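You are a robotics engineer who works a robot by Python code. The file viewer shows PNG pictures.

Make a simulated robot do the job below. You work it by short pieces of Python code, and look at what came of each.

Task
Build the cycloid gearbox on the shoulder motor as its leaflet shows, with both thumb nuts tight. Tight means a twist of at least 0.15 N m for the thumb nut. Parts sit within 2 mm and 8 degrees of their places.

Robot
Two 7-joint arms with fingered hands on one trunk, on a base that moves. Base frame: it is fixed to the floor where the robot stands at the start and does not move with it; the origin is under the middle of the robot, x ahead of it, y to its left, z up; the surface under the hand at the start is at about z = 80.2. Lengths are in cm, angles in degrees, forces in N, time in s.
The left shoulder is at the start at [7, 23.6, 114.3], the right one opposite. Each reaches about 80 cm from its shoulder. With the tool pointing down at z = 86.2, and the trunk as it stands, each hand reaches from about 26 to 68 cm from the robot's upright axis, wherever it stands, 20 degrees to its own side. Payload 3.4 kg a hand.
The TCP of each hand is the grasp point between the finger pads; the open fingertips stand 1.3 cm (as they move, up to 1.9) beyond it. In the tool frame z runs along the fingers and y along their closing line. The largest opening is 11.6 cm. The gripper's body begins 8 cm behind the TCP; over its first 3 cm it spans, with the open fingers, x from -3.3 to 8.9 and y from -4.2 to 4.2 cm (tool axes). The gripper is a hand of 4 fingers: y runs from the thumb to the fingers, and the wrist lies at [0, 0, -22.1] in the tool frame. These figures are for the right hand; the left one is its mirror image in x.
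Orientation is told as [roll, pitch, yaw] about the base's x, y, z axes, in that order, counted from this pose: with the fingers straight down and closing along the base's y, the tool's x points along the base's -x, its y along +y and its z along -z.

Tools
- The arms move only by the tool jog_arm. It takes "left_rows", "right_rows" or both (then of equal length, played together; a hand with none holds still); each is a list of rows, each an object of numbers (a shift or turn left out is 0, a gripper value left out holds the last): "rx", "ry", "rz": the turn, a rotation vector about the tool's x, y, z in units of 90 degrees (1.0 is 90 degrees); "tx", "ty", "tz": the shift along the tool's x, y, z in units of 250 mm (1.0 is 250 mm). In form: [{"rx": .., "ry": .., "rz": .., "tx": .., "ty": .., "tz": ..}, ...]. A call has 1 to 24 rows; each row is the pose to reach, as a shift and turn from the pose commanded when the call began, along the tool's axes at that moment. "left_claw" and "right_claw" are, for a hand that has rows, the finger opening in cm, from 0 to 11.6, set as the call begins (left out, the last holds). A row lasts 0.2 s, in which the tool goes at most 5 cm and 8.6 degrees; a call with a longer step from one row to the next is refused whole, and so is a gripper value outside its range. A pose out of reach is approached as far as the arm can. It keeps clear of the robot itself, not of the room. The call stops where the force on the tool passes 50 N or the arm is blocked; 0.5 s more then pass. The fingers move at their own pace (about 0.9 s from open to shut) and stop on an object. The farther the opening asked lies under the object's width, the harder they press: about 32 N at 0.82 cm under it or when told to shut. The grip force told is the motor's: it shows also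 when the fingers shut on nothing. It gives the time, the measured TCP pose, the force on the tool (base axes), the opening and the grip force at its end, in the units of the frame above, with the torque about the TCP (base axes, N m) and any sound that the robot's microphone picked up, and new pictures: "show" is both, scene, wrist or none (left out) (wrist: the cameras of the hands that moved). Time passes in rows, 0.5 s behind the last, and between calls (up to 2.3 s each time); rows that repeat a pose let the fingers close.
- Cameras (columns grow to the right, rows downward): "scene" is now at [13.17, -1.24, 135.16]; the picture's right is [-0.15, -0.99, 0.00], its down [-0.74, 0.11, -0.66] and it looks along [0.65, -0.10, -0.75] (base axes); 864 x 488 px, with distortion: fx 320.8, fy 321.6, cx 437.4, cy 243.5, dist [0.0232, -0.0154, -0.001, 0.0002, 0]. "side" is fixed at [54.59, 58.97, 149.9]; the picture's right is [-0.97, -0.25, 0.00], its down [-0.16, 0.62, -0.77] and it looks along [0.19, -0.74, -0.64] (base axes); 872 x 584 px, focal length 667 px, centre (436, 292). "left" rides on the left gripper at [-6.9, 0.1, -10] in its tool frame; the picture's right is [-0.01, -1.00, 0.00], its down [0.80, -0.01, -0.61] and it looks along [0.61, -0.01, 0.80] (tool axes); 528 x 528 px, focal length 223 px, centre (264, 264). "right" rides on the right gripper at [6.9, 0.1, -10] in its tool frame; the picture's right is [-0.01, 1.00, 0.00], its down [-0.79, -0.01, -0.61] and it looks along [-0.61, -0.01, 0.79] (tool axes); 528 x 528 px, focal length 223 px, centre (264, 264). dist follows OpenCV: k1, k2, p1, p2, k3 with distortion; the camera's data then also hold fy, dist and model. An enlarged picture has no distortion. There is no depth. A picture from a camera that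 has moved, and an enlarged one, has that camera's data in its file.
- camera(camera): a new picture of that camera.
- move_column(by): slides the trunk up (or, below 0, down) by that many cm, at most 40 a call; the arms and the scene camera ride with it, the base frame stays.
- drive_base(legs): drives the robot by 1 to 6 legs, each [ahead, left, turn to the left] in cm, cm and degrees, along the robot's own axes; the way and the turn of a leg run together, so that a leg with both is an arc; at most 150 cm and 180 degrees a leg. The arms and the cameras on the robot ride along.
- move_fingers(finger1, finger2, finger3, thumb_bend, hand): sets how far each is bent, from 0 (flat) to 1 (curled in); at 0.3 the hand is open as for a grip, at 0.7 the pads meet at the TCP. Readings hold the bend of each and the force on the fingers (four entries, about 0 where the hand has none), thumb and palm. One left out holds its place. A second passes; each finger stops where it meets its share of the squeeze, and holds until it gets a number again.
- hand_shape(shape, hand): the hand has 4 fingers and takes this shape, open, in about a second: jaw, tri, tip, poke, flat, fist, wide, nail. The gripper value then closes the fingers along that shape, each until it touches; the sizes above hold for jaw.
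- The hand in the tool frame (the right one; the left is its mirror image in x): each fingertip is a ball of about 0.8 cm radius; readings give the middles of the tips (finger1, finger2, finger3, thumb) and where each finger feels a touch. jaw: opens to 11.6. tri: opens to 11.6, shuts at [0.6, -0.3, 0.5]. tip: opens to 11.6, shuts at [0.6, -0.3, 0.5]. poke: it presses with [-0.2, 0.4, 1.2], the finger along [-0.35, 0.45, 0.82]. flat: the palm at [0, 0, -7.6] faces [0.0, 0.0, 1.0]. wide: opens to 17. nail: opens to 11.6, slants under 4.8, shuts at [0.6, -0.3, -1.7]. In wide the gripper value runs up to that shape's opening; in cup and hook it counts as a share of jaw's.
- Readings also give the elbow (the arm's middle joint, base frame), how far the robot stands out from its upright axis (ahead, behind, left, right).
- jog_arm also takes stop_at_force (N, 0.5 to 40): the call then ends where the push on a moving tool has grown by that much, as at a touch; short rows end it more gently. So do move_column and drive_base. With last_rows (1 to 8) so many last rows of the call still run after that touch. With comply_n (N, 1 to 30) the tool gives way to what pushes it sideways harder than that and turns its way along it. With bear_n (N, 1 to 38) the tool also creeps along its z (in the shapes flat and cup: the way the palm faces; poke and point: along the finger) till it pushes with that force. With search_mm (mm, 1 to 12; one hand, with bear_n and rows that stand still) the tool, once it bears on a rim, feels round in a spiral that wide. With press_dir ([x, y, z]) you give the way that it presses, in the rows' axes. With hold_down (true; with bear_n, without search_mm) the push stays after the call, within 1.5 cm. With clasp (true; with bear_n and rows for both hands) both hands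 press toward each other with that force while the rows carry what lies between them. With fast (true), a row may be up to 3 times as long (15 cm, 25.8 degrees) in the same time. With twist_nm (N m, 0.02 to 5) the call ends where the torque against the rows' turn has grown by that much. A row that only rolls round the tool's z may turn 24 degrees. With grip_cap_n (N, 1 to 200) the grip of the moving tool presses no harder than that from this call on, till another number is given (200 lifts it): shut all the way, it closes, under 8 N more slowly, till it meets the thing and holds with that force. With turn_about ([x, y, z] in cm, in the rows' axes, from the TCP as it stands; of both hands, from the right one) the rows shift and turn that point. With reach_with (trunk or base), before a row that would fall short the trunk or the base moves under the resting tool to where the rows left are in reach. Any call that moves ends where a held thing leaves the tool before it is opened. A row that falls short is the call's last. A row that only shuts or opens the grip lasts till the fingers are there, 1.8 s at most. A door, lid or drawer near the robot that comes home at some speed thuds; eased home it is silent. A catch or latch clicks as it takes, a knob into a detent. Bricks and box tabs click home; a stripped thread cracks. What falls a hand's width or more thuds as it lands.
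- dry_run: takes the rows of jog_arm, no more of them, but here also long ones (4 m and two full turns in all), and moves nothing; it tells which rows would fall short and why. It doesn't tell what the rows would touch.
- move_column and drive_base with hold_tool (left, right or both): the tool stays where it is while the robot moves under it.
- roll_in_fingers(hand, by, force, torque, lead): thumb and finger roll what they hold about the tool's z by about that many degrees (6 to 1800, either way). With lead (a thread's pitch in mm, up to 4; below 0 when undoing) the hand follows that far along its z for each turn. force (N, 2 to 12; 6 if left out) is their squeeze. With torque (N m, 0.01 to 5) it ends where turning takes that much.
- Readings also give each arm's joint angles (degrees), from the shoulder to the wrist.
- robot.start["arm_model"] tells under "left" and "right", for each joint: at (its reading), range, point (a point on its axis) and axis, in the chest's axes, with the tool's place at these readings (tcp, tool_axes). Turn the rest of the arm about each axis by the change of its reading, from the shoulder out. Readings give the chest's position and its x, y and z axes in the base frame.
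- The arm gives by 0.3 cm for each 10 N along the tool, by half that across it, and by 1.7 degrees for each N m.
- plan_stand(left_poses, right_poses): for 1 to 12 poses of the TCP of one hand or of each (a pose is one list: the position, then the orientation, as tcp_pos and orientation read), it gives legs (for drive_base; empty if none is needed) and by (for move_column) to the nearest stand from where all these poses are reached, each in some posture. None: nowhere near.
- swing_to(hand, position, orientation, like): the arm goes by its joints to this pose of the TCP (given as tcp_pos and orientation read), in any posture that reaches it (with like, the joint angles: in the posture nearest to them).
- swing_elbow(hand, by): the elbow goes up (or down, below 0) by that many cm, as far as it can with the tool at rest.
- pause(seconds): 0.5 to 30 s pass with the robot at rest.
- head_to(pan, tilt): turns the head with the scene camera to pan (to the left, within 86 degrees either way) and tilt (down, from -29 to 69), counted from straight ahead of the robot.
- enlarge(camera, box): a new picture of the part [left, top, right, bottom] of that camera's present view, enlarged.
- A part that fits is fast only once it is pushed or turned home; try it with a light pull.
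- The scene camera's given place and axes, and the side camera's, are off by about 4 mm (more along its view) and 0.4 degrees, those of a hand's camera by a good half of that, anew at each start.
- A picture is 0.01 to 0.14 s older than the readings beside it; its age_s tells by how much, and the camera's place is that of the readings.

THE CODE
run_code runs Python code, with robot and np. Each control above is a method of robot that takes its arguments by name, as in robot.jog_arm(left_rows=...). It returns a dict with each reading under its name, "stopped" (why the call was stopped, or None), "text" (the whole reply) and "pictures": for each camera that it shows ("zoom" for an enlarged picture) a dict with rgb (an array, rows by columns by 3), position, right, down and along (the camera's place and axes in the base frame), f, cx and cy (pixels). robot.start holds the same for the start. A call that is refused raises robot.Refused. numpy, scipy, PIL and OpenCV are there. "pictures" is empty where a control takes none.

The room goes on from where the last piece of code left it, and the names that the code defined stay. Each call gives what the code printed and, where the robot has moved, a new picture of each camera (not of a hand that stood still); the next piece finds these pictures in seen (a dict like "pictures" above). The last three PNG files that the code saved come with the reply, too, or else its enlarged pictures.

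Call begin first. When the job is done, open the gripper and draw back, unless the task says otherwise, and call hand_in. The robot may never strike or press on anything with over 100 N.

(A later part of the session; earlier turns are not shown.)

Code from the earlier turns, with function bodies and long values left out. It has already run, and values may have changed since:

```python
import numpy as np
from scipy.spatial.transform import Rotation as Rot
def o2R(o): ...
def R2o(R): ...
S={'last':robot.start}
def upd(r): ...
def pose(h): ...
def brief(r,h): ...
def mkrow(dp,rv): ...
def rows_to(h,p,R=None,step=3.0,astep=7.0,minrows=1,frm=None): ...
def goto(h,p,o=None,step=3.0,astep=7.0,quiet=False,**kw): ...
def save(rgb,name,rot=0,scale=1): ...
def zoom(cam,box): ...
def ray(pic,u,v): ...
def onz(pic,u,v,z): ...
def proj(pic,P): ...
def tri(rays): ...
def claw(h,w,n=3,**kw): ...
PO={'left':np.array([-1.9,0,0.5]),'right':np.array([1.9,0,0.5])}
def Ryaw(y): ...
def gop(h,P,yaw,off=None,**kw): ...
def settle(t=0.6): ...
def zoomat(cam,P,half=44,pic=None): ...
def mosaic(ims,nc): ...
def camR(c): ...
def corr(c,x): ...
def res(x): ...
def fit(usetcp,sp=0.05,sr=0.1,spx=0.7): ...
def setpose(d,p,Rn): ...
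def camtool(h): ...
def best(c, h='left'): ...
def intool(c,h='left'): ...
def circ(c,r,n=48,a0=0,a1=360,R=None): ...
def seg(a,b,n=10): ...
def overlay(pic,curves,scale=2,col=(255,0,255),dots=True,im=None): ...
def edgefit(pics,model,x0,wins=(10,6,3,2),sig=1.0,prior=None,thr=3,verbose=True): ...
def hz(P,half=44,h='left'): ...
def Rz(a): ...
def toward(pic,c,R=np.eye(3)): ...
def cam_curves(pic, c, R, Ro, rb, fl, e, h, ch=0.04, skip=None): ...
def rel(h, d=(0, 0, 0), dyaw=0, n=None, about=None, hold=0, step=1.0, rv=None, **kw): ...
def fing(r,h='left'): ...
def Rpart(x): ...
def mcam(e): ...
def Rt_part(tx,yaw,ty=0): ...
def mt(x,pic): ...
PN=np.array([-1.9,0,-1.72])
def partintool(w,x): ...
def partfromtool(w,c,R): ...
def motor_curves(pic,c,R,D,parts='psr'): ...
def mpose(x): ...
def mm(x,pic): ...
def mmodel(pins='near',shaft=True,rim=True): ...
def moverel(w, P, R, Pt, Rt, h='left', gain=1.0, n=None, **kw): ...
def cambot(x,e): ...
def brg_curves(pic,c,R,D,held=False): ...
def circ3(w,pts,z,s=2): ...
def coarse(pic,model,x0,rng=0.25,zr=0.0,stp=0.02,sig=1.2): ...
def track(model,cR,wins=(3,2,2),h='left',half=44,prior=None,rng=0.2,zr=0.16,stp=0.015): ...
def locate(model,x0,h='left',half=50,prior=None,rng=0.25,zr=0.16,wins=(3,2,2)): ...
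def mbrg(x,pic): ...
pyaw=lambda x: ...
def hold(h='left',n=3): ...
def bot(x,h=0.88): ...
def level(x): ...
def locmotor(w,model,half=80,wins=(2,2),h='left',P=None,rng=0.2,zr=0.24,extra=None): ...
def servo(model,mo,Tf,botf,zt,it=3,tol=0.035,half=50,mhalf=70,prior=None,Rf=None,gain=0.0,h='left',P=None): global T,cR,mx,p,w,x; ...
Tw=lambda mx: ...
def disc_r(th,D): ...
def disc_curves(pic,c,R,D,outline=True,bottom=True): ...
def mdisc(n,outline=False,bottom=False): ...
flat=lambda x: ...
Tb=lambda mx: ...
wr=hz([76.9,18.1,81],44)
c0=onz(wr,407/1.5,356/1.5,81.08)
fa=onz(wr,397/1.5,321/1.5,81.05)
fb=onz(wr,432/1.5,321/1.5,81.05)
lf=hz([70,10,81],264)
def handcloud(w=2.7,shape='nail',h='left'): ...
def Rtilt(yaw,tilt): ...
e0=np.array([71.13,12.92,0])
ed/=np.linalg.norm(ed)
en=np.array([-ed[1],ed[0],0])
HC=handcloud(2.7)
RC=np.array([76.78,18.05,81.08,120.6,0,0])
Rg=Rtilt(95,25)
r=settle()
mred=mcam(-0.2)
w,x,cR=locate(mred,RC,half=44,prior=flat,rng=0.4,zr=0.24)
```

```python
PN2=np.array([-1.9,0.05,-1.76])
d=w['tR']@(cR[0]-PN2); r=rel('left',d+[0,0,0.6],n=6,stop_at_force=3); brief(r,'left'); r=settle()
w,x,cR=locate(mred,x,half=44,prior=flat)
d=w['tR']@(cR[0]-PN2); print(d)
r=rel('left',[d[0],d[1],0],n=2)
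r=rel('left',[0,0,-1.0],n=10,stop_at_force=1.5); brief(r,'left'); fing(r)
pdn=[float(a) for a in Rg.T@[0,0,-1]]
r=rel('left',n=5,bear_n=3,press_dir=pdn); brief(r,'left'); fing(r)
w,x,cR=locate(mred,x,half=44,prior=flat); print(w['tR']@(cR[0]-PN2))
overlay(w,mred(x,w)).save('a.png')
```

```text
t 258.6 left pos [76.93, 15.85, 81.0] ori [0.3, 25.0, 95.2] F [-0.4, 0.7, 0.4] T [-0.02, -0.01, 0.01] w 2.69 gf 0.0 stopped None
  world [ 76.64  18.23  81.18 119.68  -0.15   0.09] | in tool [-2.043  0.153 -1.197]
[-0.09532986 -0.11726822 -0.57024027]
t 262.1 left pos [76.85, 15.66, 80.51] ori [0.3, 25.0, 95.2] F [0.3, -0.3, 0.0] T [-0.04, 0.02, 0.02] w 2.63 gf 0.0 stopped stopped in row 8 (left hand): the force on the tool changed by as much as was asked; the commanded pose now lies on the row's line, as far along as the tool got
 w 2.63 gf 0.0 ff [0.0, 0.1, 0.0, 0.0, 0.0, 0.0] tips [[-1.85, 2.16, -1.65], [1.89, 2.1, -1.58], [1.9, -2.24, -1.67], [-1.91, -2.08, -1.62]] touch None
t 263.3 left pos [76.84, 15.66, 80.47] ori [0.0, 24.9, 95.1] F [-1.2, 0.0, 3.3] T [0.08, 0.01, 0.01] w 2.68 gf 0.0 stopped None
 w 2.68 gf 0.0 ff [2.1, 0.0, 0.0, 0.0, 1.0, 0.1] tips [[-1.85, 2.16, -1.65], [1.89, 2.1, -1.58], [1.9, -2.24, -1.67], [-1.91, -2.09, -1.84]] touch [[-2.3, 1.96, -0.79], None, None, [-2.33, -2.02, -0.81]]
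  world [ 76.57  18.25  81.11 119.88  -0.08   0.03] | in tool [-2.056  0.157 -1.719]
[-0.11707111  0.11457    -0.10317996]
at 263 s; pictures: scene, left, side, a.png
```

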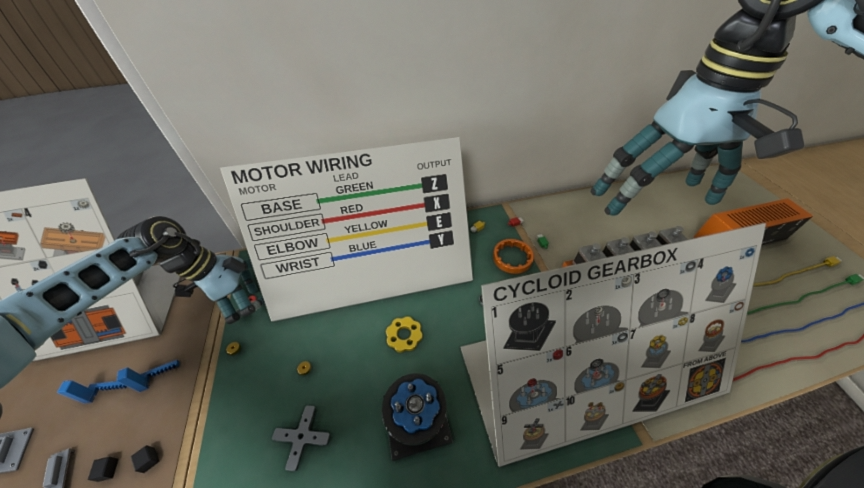

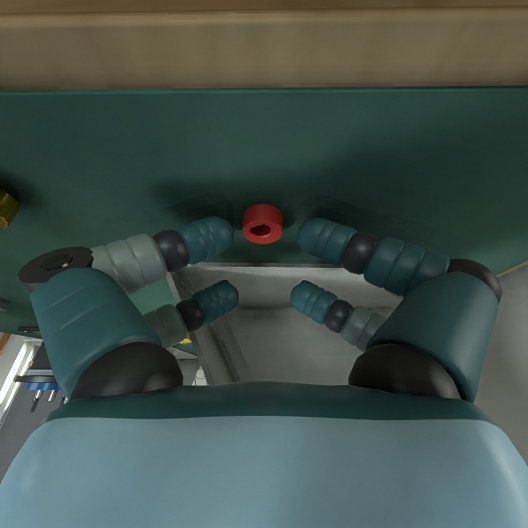

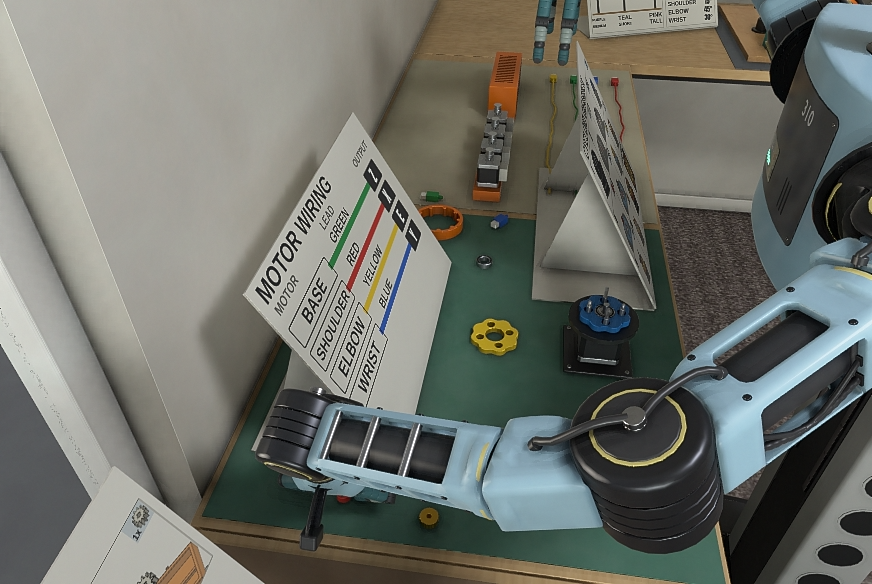

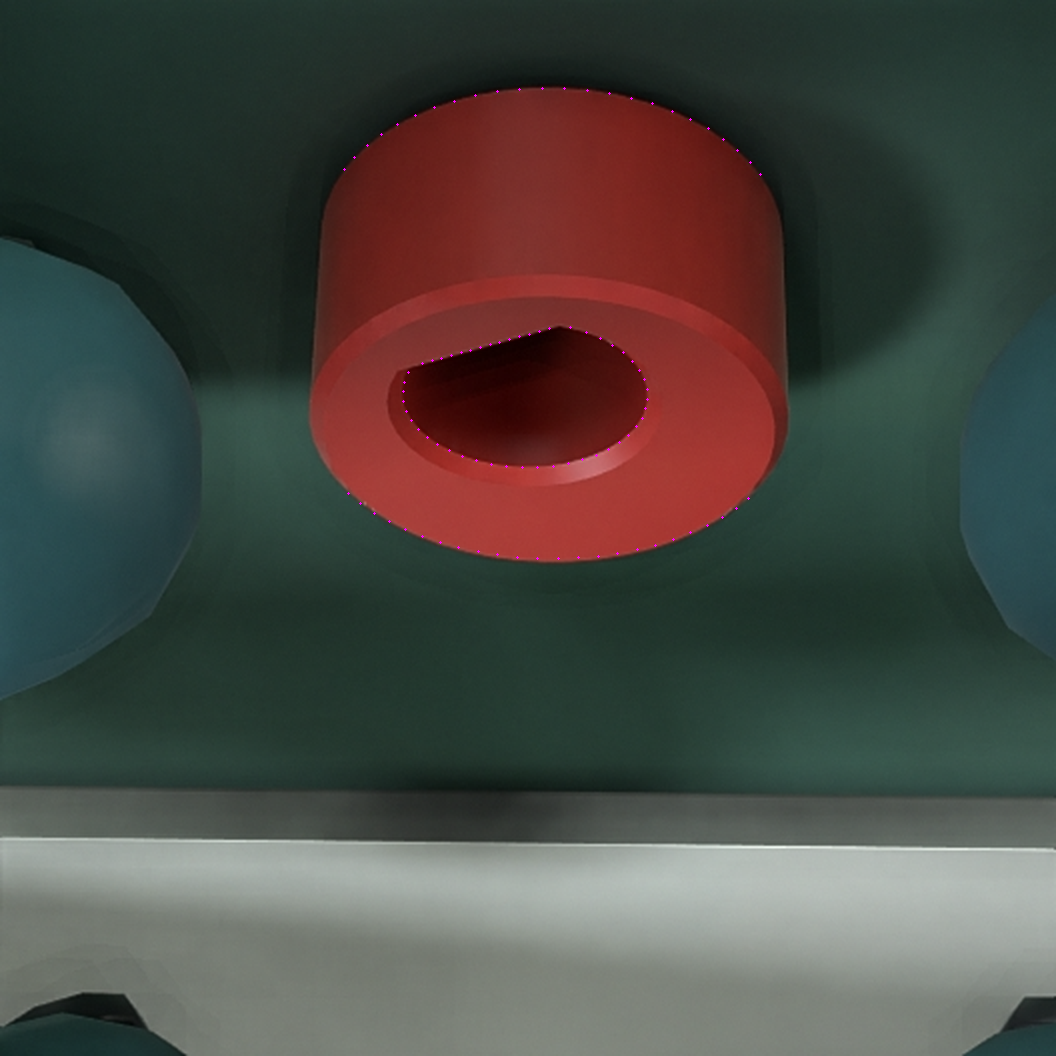

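```python
r=rel('left',[0,0,0.25],n=1); r=rel('left',[-0.09,0.11,0],n=1); r=claw('left',2.2,n=2)
r=rel('left',n=6,bear_n=4,press_dir=pdn); brief(r,'left'); fing(r)
w,x,cR=locate(mred,x,half=44,prior=flat); print(w['tR']@(cR[0]-PN2))
ims=[]
r=claw('left',0,n=8,grip_cap_n=3,bear_n=4,press_dir=pdn); brief(r,'left'); fing(r)
w,x,cR=track(mred,cR); ims.append(overlay(w,mred(x,w),1))
for dz in (0.4,0.3):
    r=rel('left',[0,0,dz],n=3); brief(r,'left'); fing(r)
    w,x,cR=track(mred,cR); ims.append(overlay(w,mred(x,w),1))
save(mosaic(ims,3),'a.png')
```

```text
t 266.5 left pos [76.9, 15.73, 80.39] ori [0.0, 24.8, 95.0] F [0.0, -1.2, 3.4] T [0.13, 0.02, 0.02] w 2.18 gf 0.1 stopped None
 w 2.18 gf 0.1 ff [1.5, 0.0, 0.0, 0.0, 3.2, 0.0] tips [[-1.88, 1.9, -1.81], [1.85, 1.93, -1.74], [1.92, -1.85, -1.76], [-1.86, -1.88, -1.78]] touch [[-2.33, 1.6, -0.84], None, None, [-2.33, -1.67, -0.89]]
  world [ 76.62  18.25  81.08 119.69  -0.09   0.03] | in tool [-1.987  0.112 -1.712]
[-0.0667298   0.05382553 -0.08005594]
t 268.3 left pos [76.9, 15.9, 80.34] ori [0.0, 24.9, 94.9] F [1.7, 0.6, 2.8] T [0.12, -0.03, -0.02] w 0.89 gf 3.0 stopped None
 w 0.89 gf 3.0 ff [2.7, 0.0, 0.0, 0.0, 5.1, 0.1] tips [[-2.01, 1.51, -1.82], [1.9, 0.73, -1.86], [1.89, -0.64, -1.77], [-1.95, -1.48, -1.88]] touch [[-1.96, 0.89, -1.55], None, None, [-2.11, -1.09, -1.2]]
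  world [ 76.73  18.32  81.14 118.59  -0.43   0.16] | in tool [-1.969  0.072 -1.748] tilt x,y [23.8 -0.2]
t 269.5 left pos [76.92, 15.83, 80.55] ori [0.2, 25.0, 95.1] F [0.2, 0.4, 1.0] T [0.02, 0.03, -0.02] w 0.8 gf 2.8 stopped None
 w 0.8 gf 2.8 ff [2.1, 0.1, 0.0, 0.0, 2.1, 0.0] tips [[-2.01, 1.51, -1.82], [1.9, 0.73, -1.86], [1.89, -0.64, -1.77], [-1.94, -1.45, -1.69]] touch [[-1.97, 0.85, -1.69], None, None, [-1.88, -0.8, -1.58]]
  world [ 76.65  18.33  81.28 117.82  -0.53   2.19] | in tool [-1.984  0.06  -1.673] tilt x,y [23.9 -2.1]
t 270.4 left pos [76.96, 15.84, 80.81] ori [0.2, 25.0, 95.0] F [0.6, 0.4, 0.2] T [0.04, -0.01, 0.02] w 0.8 gf 2.9 stopped None
 w 0.8 gf 2.9 ff [2.1, 0.0, 0.0, 0.1, 2.1, 0.1] tips [[-2.01, 1.51, -1.82], [1.9, 0.73, -1.86], [1.89, -0.64, -1.77], [-1.94, -1.45, -1.69]] touch [[-1.98, 0.82, -1.53], None, None, [-1.87, -0.84, -1.48]]
  world [ 76.72  18.35  81.47 117.83  -0.57   2.33] | in tool [-1.987  0.06  -1.677] tilt x,y [23.9 -2.2]
at 270 s; pictures: scene, left, side, a.png
```

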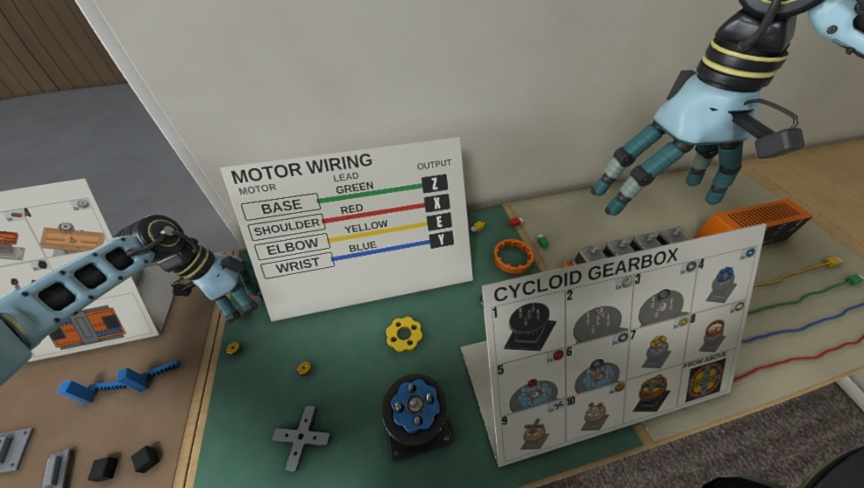

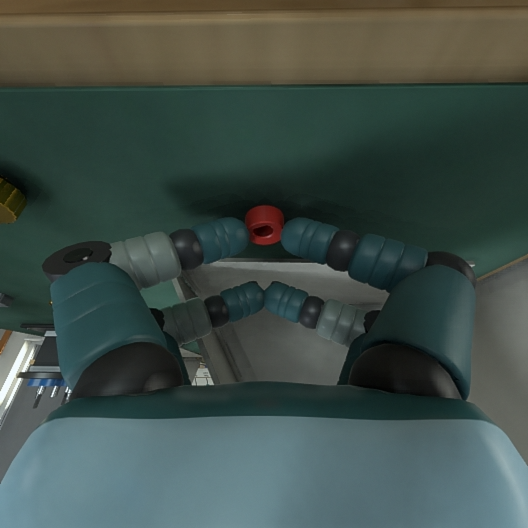

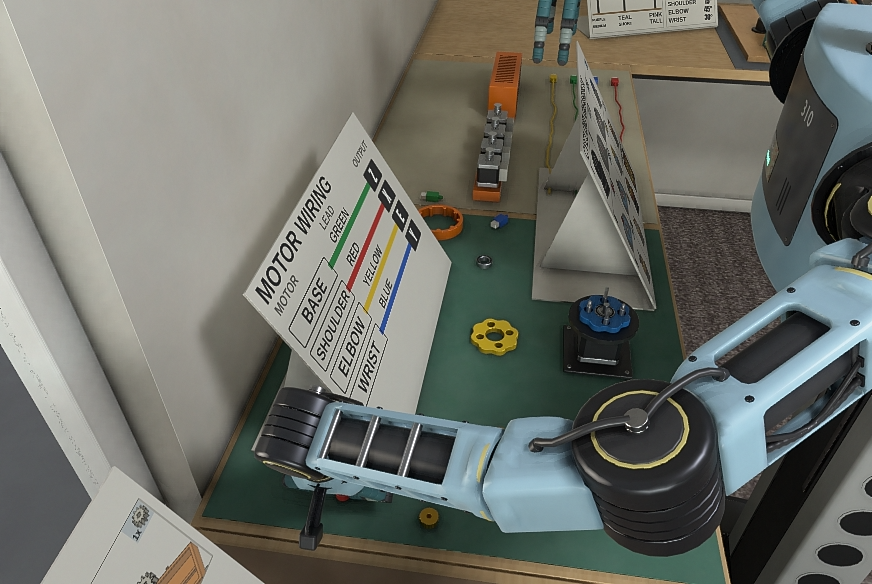

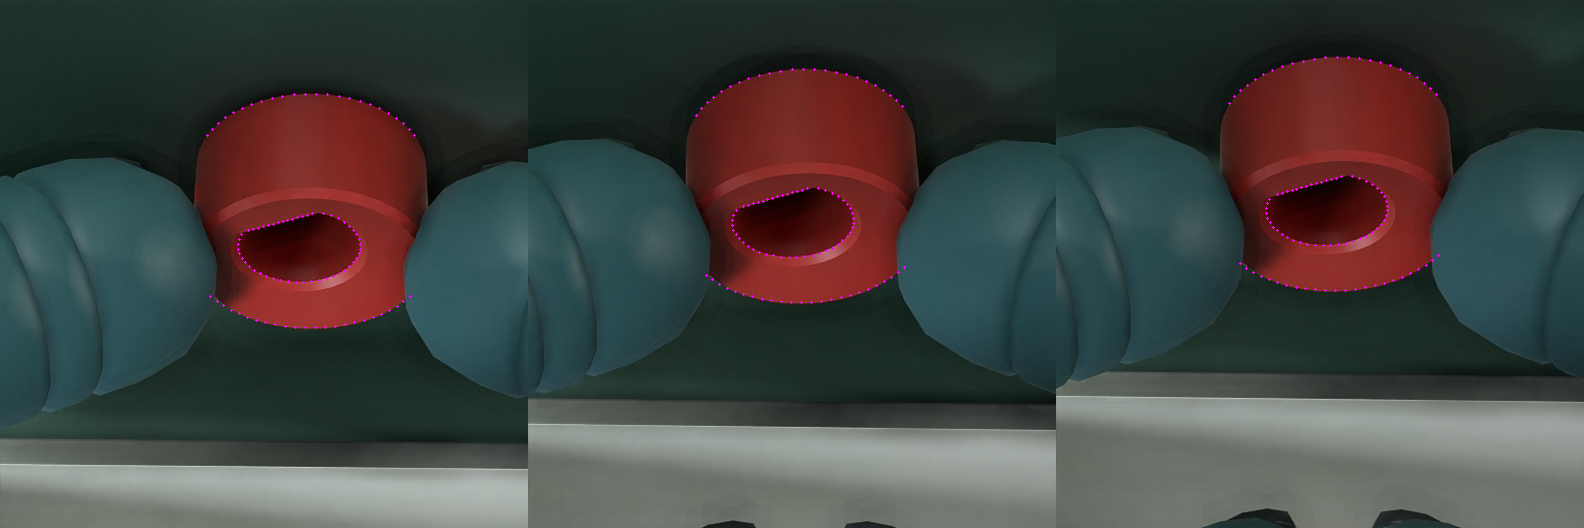

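```python
r=rel('left',[0,1.2,1.8],step=0.5); brief(r,'left')
w,x,cR=track(mred,cR)
r=rel('left',[-19,-2.5,0],step=1.2,stop_at_force=5); brief(r,'left'); r=settle(0.5)
w,x,cR=track(mred,cR); fing(r)
r=rel('left',[0,0,-(x[2]-81.1)+0.4],step=0.4); 
r=rel('left',[0,0,-0.8],n=8,stop_at_force=1.5); brief(r,'left')
w,x,cR=track(mred,cR); fing(r)
overlay(w,mred(x,w),1).save('a.png')
```

```text
t 271.7 left pos [76.89, 16.58, 82.05] ori [0.2, 25.0, 95.1] F [0.2, 0.2, -0.4] T [0.03, 0.02, 0.05] w 0.02 gf 1.2 stopped stopped in row 5 (left hand): the held thing left the tool; the commanded pose is now the measured one
  world [ 76.5   20.99  84.31 142.13 -26.93  17.28] | in tool [-3.08   0.117 -3.9  ] tilt x,y [ -1.2 -18.4]
t 279.9 left pos [57.98, 14.06, 82.08] ori [0.1, 25.0, 95.0] F [-0.6, -0.4, 0.1] T [0.06, 0.0, 0.02] w 0.02 gf 2.8 stopped None
  world [ 57.48  18.32  84.04 143.04 -39.47   3.37] | in tool [-3.059  0.247 -3.584] tilt x,y [-13.9  -6.2]
 w 0.02 gf 3.6 ff [0.0, 0.0, 0.1, 0.1, 0.0, 0.0] tips [[-1.9, 0.64, -1.66], [1.93, 0.52, -1.6], [1.89, -0.57, -1.56], [-1.86, -0.7, -1.78]] touch None
t 283.4 left pos [57.98, 14.05, 80.24] ori [-0.3, 24.3, 94.8] F [0.2, -2.6, 5.4] T [0.19, 0.01, 0.01] w 0.02 gf 3.1 stopped stopped in row 3 (left hand): the force on the tool changed by as much as was asked; the commanded pose now lies on the row's line, as far along as the tool got
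  world [ 57.28  18.65  82.54 140.99 -28.42   1.83] | in tool [-3.311  0.347 -4.036] tilt x,y [-3.9 -4.3]
 w 0.02 gf 3.1 ff [0.0, 0.0, 0.0, 0.0, 0.0, 0.0] tips [[-1.94, 0.63, -1.79], [1.93, 0.52, -1.6], [1.89, -0.57, -1.56], [-1.84, -0.6, -1.8]] touch None
at 283 s; pictures: scene, left, side, a.png
```

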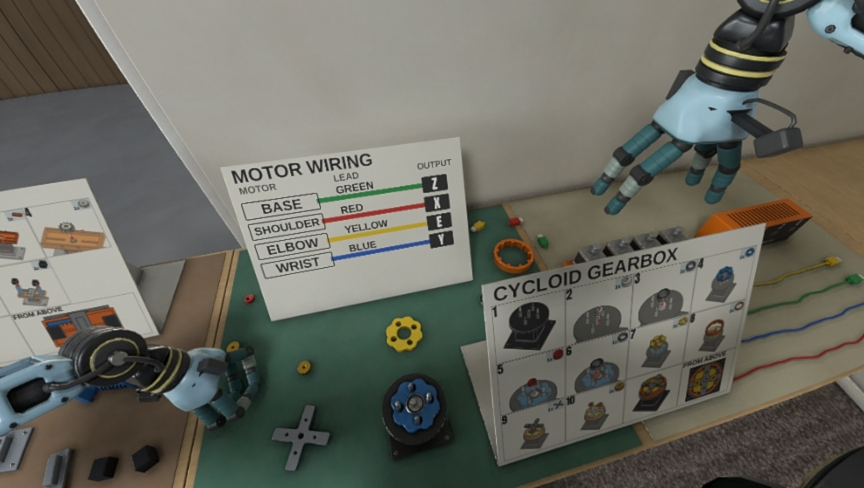

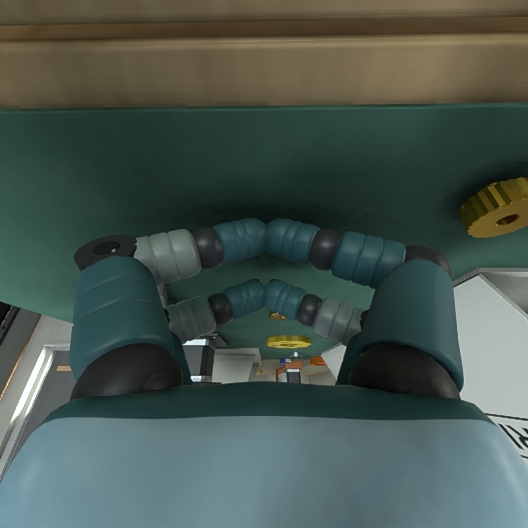

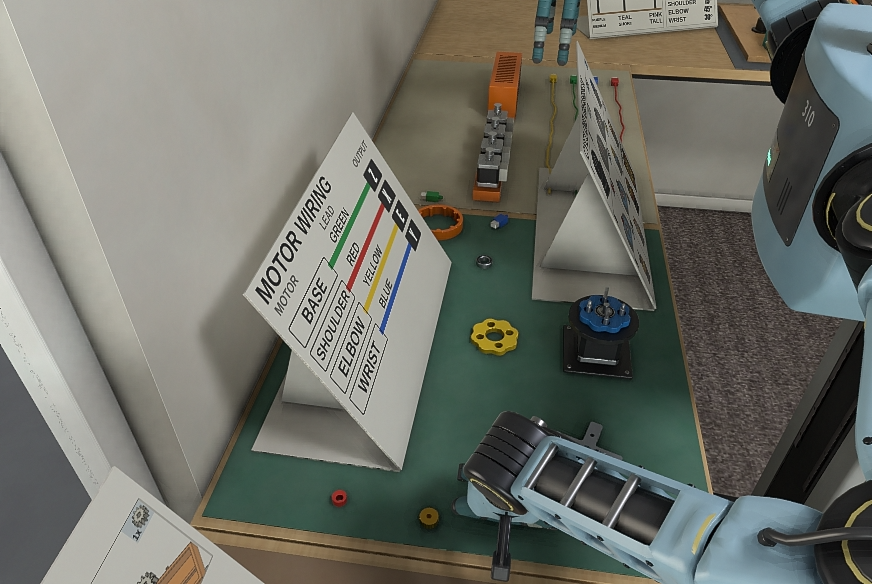

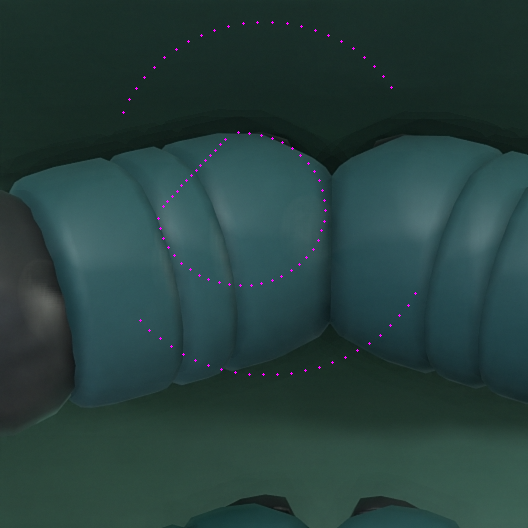

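```python
class Lost(Exception): pass
def upd(r):
    if 'right_tcp_pos' in r: S['last']=r
    if r.get('stopped') and 'left the tool' in r['stopped']: raise Lost(r['stopped'])
    return r
r=rel('left',[0,0,5],step=1)
r=upd(robot.hand_shape(shape='tip',hand='left')); r=claw('left',2.8,n=6); r=settle()
r=gop('left',[66,20,86],Rg,step=2); r=settle()
r=gop('left',[77.1,19.8,84.0],Rg,step=1.2,stop_at_force=4); r=settle(); print(r['left_joint angles'])
w=hz([77.1,18.9,81],44); save(w['rgb'],'a.png',scale=2)
```

```text
t 291.4 left pos [66.43, 18.58, 87.25] ori [0.1, 25.1, 95.0] F [-0.5, -0.3, 0.1] T [-0.01, 0.05, 0.0] w 2.73 gf 0.0 stopped None
t 296.9 left pos [77.01, 18.38, 85.34] ori [0.2, 25.1, 95.0] F [0.4, 0.6, 0.1] T [0.01, -0.01, -0.01] w 2.73 gf 0.0 stopped None
[66.4, 53.2, -76.4, 63.6, -74.8, 73.8, 8.3]
at 297 s; pictures: scene, left, side, a.png
```

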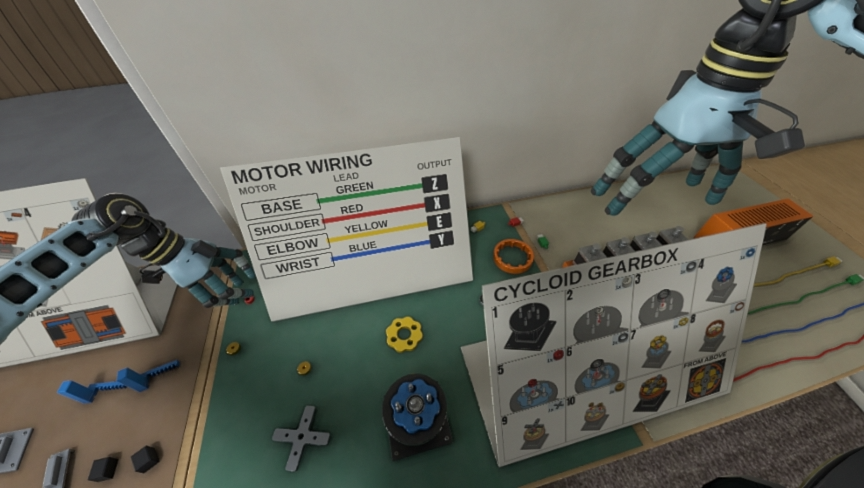

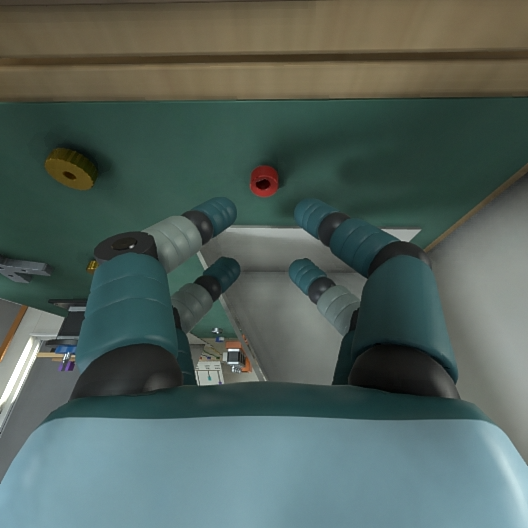

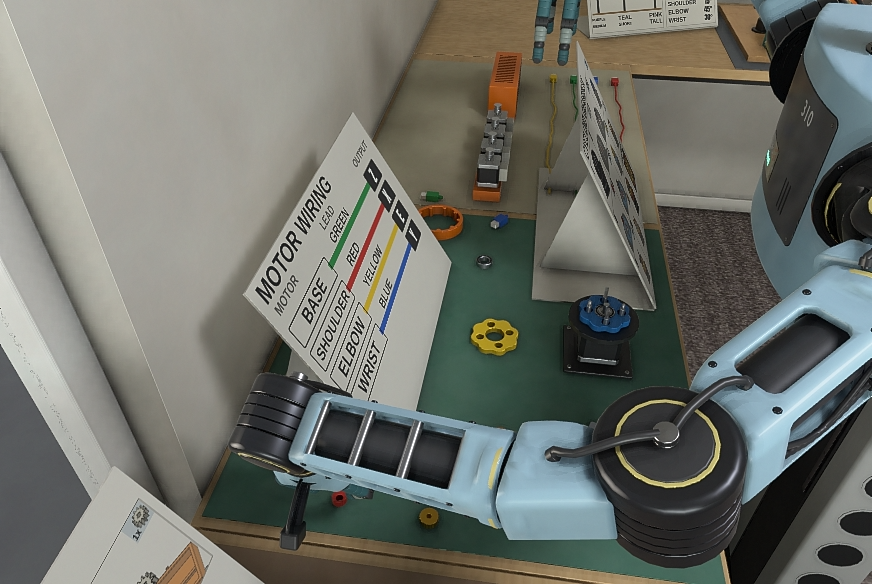

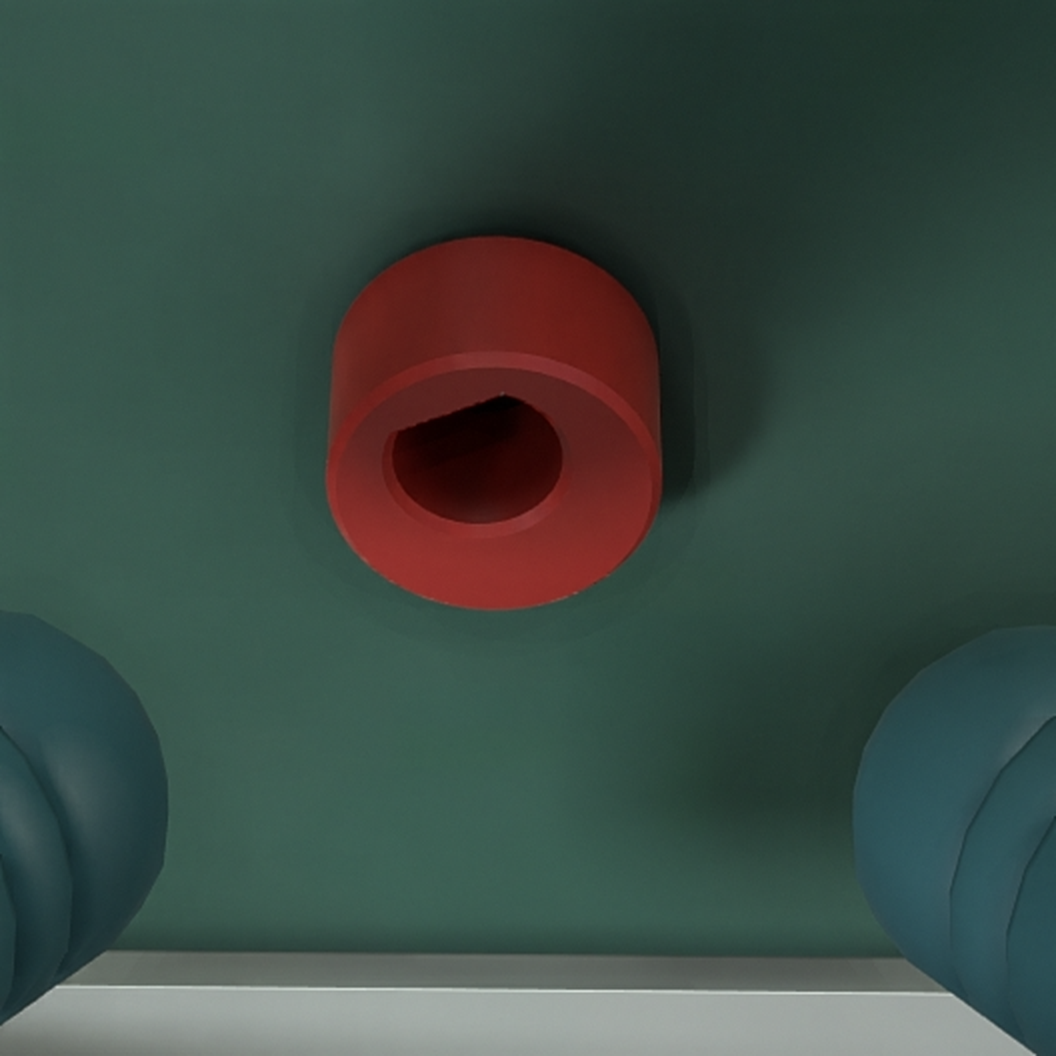

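```python
def rectdist(W,a,u,v):
    lu,lv=np.linalg.norm(u),np.linalg.norm(v); u=u/lu; v=v/lv; D=W-a
    s=np.clip(D@u,0,lu); t=np.clip(D@v,0,lv); return np.linalg.norm(D-s[:,None]*u-t[:,None]*v,axis=1)
WB=(np.array([71.15,13.0,80.3]),np.array([4.0,-42.5,0]),np.array([15.1,1.42,26.4]))
CB=(np.array([41.13,-25.73,80.4]),np.array([4.1,-41.9,0]),np.array([15.0,1.45,26.3]))
def clear(P,R,off,HC,boards=(WB,CB)):
    W=(HC[:,:3]-off)@R.T+np.array(P); o=[]
    for b in boards:
        d=rectdist(W,*b)-HC[:,3]; o.append((round(d.min(),2),HC[d.argmin()].round(1).tolist()))
    return o
w,x,cR=locate(mred,np.r_[onz(w,494/2,488/2,81.1),122,0,0],half=44,prior=flat)
HT=handcloud(2.7,'tip')
for y in (21.0,21.5,22):
  for xx in (77,74,72):
    print(y,xx,[clear([xx,y,81.1+dz],Ryaw(78),PO['left'],HT,(WB,)) for dz in (0,3)])
```

```text
world [ 76.85  18.9   81.16 119.23  -0.34   0.02] | in tool [-2.222  0.115  3.577]
21.0 77 [[(np.float64(0.01), [5.0, -1.3, -9.2, 0.5])], [(np.float64(1.26), [2.8, -3.8, -12.0, 0.6])]]
21.0 74 [[(np.float64(1.52), [2.8, -3.8, -8.0, 0.6])], [(np.float64(1.61), [1.9, -4.2, -6.0, 1.2])]]
21.0 72 [[(np.float64(1.76), [1.9, -4.2, -6.0, 1.2])], [(np.float64(1.52), [1.9, -5.2, -4.0, 1.2])]]
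21.5 77 [[(np.float64(0.46), [5.0, -1.3, -9.2, 0.5])], [(np.float64(1.44), [5.0, -1.3, -9.2, 0.5])]]
21.5 74 [[(np.float64(2.01), [2.8, -3.8, -8.0, 0.6])], [(np.float64(2.1), [1.9, -4.2, -6.0, 1.2])]]
21.5 72 [[(np.float64(2.26), [1.9, -4.2, -6.0, 1.2])], [(np.float64(2.01), [1.9, -5.2, -4.0, 1.2])]]
22 77 [[(np.float64(0.95), [5.0, -1.3, -9.2, 0.5])], [(np.float64(1.69), [5.0, -1.3, -9.2, 0.5])]]
22 74 [[(np.float64(2.51), [2.8, -3.8, -8.0, 0.6])], [(np.float64(2.6), [1.9, -4.2, -6.0, 1.2])]]
22 72 [[(np.float64(2.76), [1.9, -4.2, -6.0, 1.2])], [(np.float64(2.51), [1.9, -5.2, -4.0, 1.2])]]
at 297 s; pictures: 486_zoom.png
```

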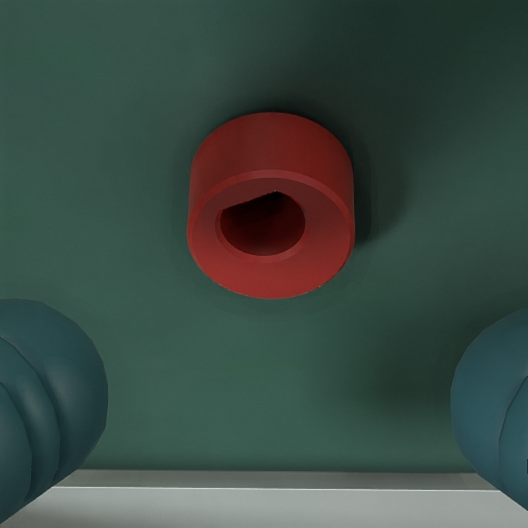

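```python
PT=np.array([-1.9,0.05,0.47])
d=w['tR']@(cR[0]-PT); r=rel('left',d+[0,0,0.6],n=6,stop_at_force=3); brief(r,'left'); r=settle()
w,x,cR=locate(mred,x,half=44,prior=flat)
d=w['tR']@(cR[0]-PT); print(d)
r=rel('left',[d[0],d[1],0],n=2); r=claw('left',2.3,n=2)
r=rel('left',[0,0,-1.0],n=10,stop_at_force=1.5); brief(r,'left')
r=rel('left',n=5,bear_n=2,press_dir=pdn); brief(r,'left'); fing(r)
w,x,cR=locate(mred,x,half=44,prior=flat); print(w['tR']@(cR[0]-PT))
r=claw('left',0,n=8,grip_cap_n=2.5,bear_n=2,press_dir=pdn); brief(r,'left'); fing(r)
w,x,cR=track(mred,cR); a=overlay(w,mred(x,w),1)
r=rel('left',[0,0,0.15],n=1)
r=rel('left',[73.8-x[0],20.8-x[1],0],step=0.3,stop_at_force=4); brief(r,'left'); fing(r)
w,x,cR=track(mred,cR)
save(np.hstack([a,overlay(w,mred(x,w),1)]),'a.png')
```

```text
t 299.3 left pos [77.15, 17.21, 82.93] ori [0.1, 25.1, 95.0] F [0.8, -1.2, 0.0] T [0.03, 0.02, -0.02] w 2.73 gf 0.0 stopped None
  world [ 76.92  18.9   81.17 118.98  -0.19  -0.01] | in tool [-2.281  0.097  0.87 ]
[-0.06212857  0.1705043  -0.52391557]
t 303.4 left pos [77.1, 17.55, 82.54] ori [0.1, 25.0, 94.9] F [-0.1, -0.2, 0.2] T [0.0, -0.02, 0.01] w 2.21 gf 0.0 stopped stopped in row 6 (left hand): the force on the tool changed by as much as was asked; the commanded pose now lies on the row's line, as far along as the tool got
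t 305.1 left pos [77.13, 17.5, 82.35] ori [0.1, 25.0, 94.9] F [-0.2, -0.4, 1.0] T [-0.02, -0.01, -0.01] w 2.44 gf 0.1 stopped None
 w 2.44 gf 0.1 ff [0.4, 0.0, 0.0, 0.0, 0.1, 0.0] tips [[-2.02, 1.93, 0.38], [1.87, 2.02, 0.46], [1.98, -1.86, 0.43], [-1.73, -1.9, 0.46]] touch [[-2.33, 2.11, 1.25], None, None, None]
  world [ 76.9   18.95  81.1  119.13  -0.23   0.03] | in tool [-1.802  0.081  0.553]
[-0.02073628 -0.12623292 -0.03415409]
t 307.0 left pos [77.11, 17.5, 82.37] ori [0.1, 25.0, 94.9] F [-0.4, -0.2, 1.3] T [0.0, 0.05, 0.01] w 0.92 gf 3.3 stopped None
 w 0.92 gf 3.3 ff [3.1, 0.0, 0.0, 0.1, 1.9, 0.0] tips [[-1.96, 1.48, 0.38], [1.84, 0.74, 0.44], [1.91, -0.62, 0.4], [-1.81, -1.38, 0.42]] touch [[-2.05, 1.15, 1.03], None, None, [-1.86, -0.78, 0.62]]
  world [ 76.91  18.93  81.1  122.14  -0.36   0.08] | in tool [-1.79   0.055  0.581] tilt x,y [23.9 -0. ]
t 310.6 left pos [74.11, 19.4, 82.52] ori [0.0, 25.1, 94.9] F [0.1, 0.0, 0.3] T [0.0, 0.05, 0.0] w 0.9 gf 2.7 stopped None
 w 0.9 gf 2.7 ff [1.0, 0.1, 0.1, 0.1, 1.2, 0.0] tips [[-1.86, 1.36, 0.46], [1.84, 0.74, 0.44], [1.91, -0.62, 0.4], [-1.8, -1.3, 0.37]] touch [[-1.77, 0.83, 0.9], None, None, [-1.73, -0.71, 0.59]]
  world [ 73.84  20.48  81.22 132.84  -6.84 -13.68] | in tool [-1.566  0.129  0.733] tilt x,y [16.3 12.9]
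at 311 s; pictures: scene, left, side, a.png
```

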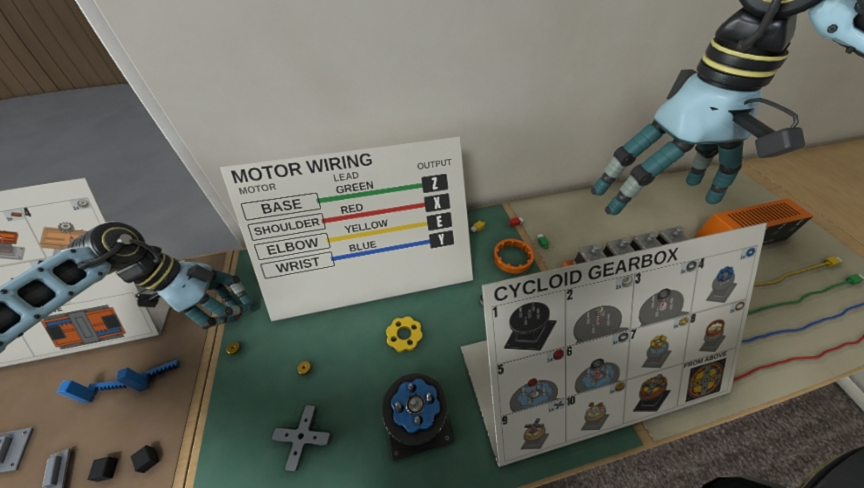

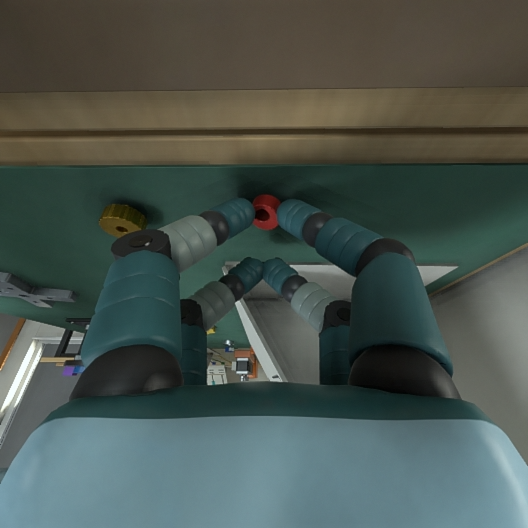

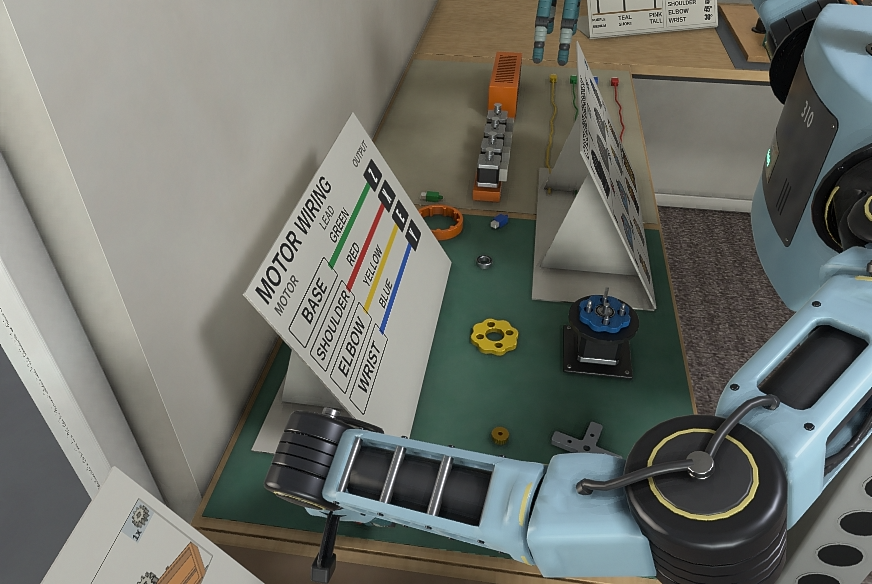

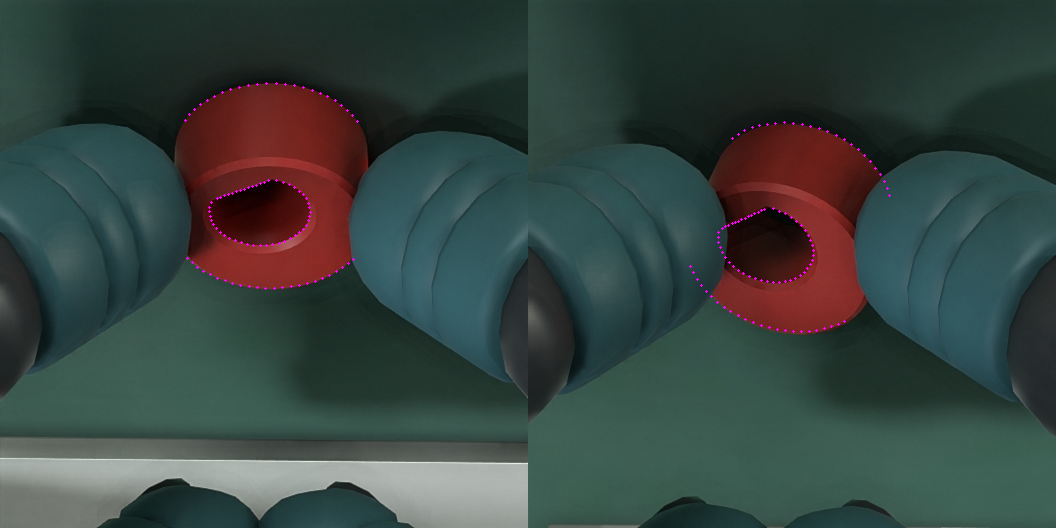

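```python
r=claw('left',1.9,n=3); r=claw('left',2.8,n=3); r=settle()
x[4:]=0; x[2]=81.12
w,x,cR=locate(mred,x,half=44,prior=flat,rng=0.5,wins=(8,4,2,2)); RC=x.copy(); a=overlay(w,mred(x,w),1)
r=rel('left',[0,0.5,2.5],step=0.8); r=settle(0.5)
yg=RC[3]-45; print(yg,clear([*RC[:2],81.1],Ryaw(yg),PT,HT,(WB,)),clear([*RC[:2],83.5],Ryaw(yg),PT,HT,(WB,)))
save(a,'a.png')
```

```text
world [ 74.05  20.35  81.09 134.13  -0.35   0.01] | in tool [-1.477 -0.059  0.863]
89.12555803700442 [(np.float64(1.1), [5.0, -1.3, -9.2, 0.5])] [(np.float64(1.36), [2.8, -3.8, -8.0, 0.6])]
at 316 s; pictures: scene, left, side, a.png
```

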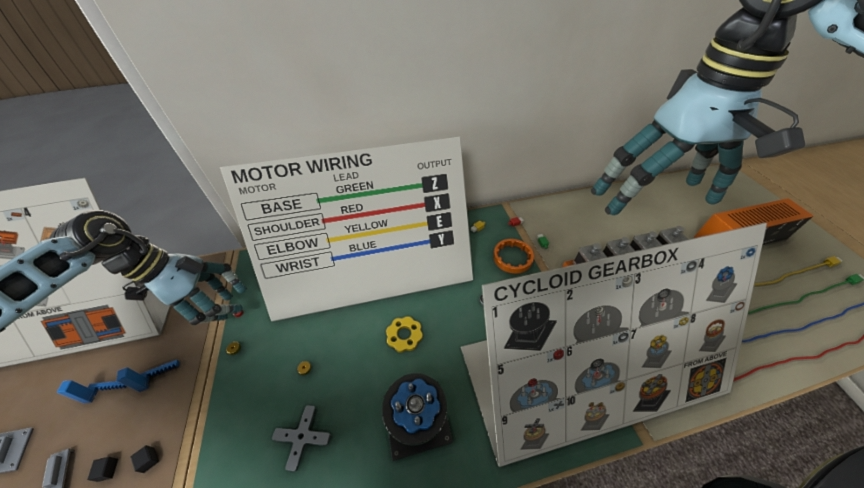

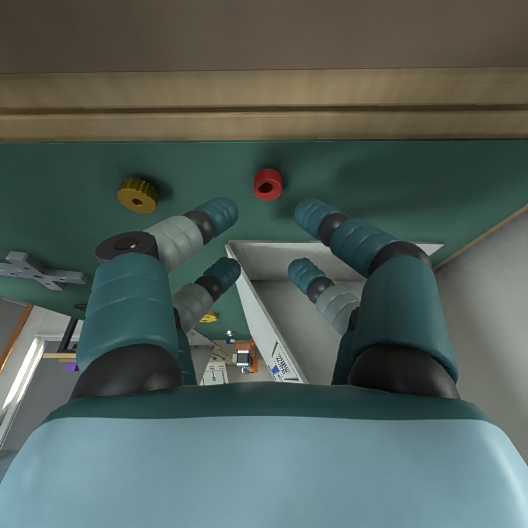

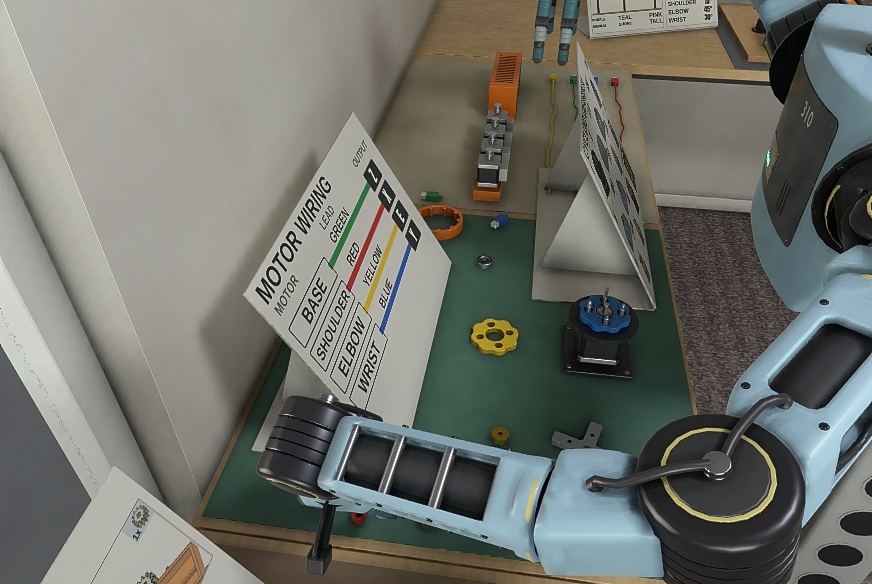

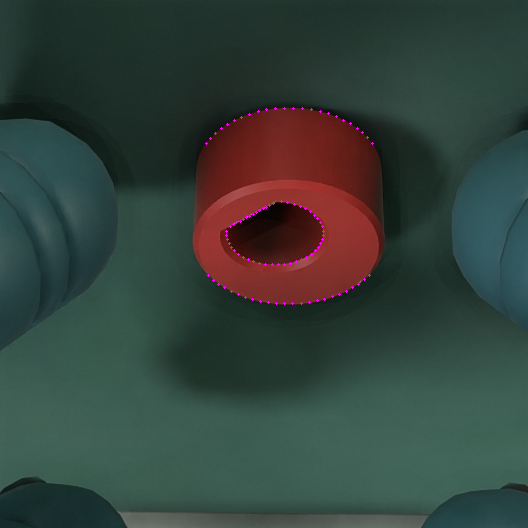

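```python
r=gop('left',[RC[0]-1.0,RC[1]+0.8,83.3],yg,off=PT,step=0.8,astep=3,stop_at_force=3); r=settle()
r=gop('left',[RC[0],RC[1],81.9],yg,off=PT,step=0.5,stop_at_force=3); r=settle()
w,x,cR=locate(mred,RC,half=44,prior=flat)
d=w['tR']@(cR[0]-PT); print(d)
r=rel('left',[d[0],d[1],-0.3],n=2); r=claw('left',2.3,n=2); r=settle(0.5)
w,x,cR=locate(mred,x,half=44,prior=flat); d=w['tR']@(cR[0]-PT); print(d)
r=rel('left',[d[0],d[1],-0.15],n=2)
r=rel('left',[0,0,-0.8],n=8,stop_at_force=1.5); brief(r,'left')
for b in (4,9):
    r=rel('left',n=6,bear_n=b); brief(r,'left'); fing(r)
    w,x,cR=locate(mred,x,half=44,prior=flat)
overlay(w,mred(x,w)).save('a.png')
```

```text
t 317.9 left pos [73.14, 19.27, 83.83] ori [-0.1, -0.2, 89.5] F [0.3, 0.1, 0.1] T [-0.03, -0.01, 0.01] w 2.72 gf 0.0 stopped None
t 319.8 left pos [74.05, 18.47, 82.45] ori [0.0, -0.2, 89.0] F [-1.1, -0.3, 0.1] T [0.02, 0.03, -0.02] w 2.72 gf 0.0 stopped None
  world [ 74.05  20.28  81.23 134.43   0.     0.03] | in tool [-1.83   0.031  1.21 ]
[ 0.01875794 -0.06731797 -0.74069009]
  world [ 73.98  20.42  81.17 134.54  -0.01   0.01] | in tool [-1.82   0.033  0.893]
[ 0.01610877 -0.07832681 -0.42319693]
t 324.9 left pos [73.89, 18.43, 81.69] ori [0.0, -0.2, 89.0] F [-0.1, -0.4, -0.4] T [-0.01, -0.01, 0.01] w 2.14 gf 0.0 stopped stopped in row 5 (left hand): the force on the tool changed by as much as was asked; the commanded pose now lies on the row's line, as far along as the tool got
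t 326.6 left pos [73.97, 18.52, 81.65] ori [-0.1, -0.2, 89.0] F [-0.3, 0.7, 3.7] T [0.06, 0.02, 0.01] w 2.3 gf 0.1 stopped None
 w 2.3 gf 0.1 ff [1.9, 0.0, 0.1, 0.0, 1.4, 0.0] tips [[-1.92, 1.88, 0.45], [1.88, 1.99, 0.39], [1.9, -1.92, 0.4], [-1.83, -1.88, 0.55]] touch [[-1.67, 2.05, 1.37], None, None, [-1.94, -2.07, 1.46]]
  world [ 73.94  20.36  81.18 134.55   0.03   0.02] | in tool [-1.879  0.16   0.457]
t 328.2 left pos [73.95, 18.51, 81.66] ori [0.0, -0.1, 89.0] F [-1.4, 1.5, 9.1] T [-0.04, 0.08, 0.01] w 2.27 gf 0.1 stopped None
 w 2.27 gf 0.1 ff [2.8, 2.6, 3.1, 0.1, 0.0, 0.0] tips [[-1.94, 2.04, 0.5], [1.86, 1.97, 0.48], [1.88, -1.87, 0.46], [-1.77, -1.98, 0.44]] touch [[-1.86, 2.2, 1.38], [1.87, 2.17, 1.42], [1.88, -2.15, 1.41], None]
  world [ 73.93  20.36  81.19 134.52   0.01   0.03] | in tool [-1.883  0.137  0.459]
at 328 s; pictures: scene, left, side, a.png
```

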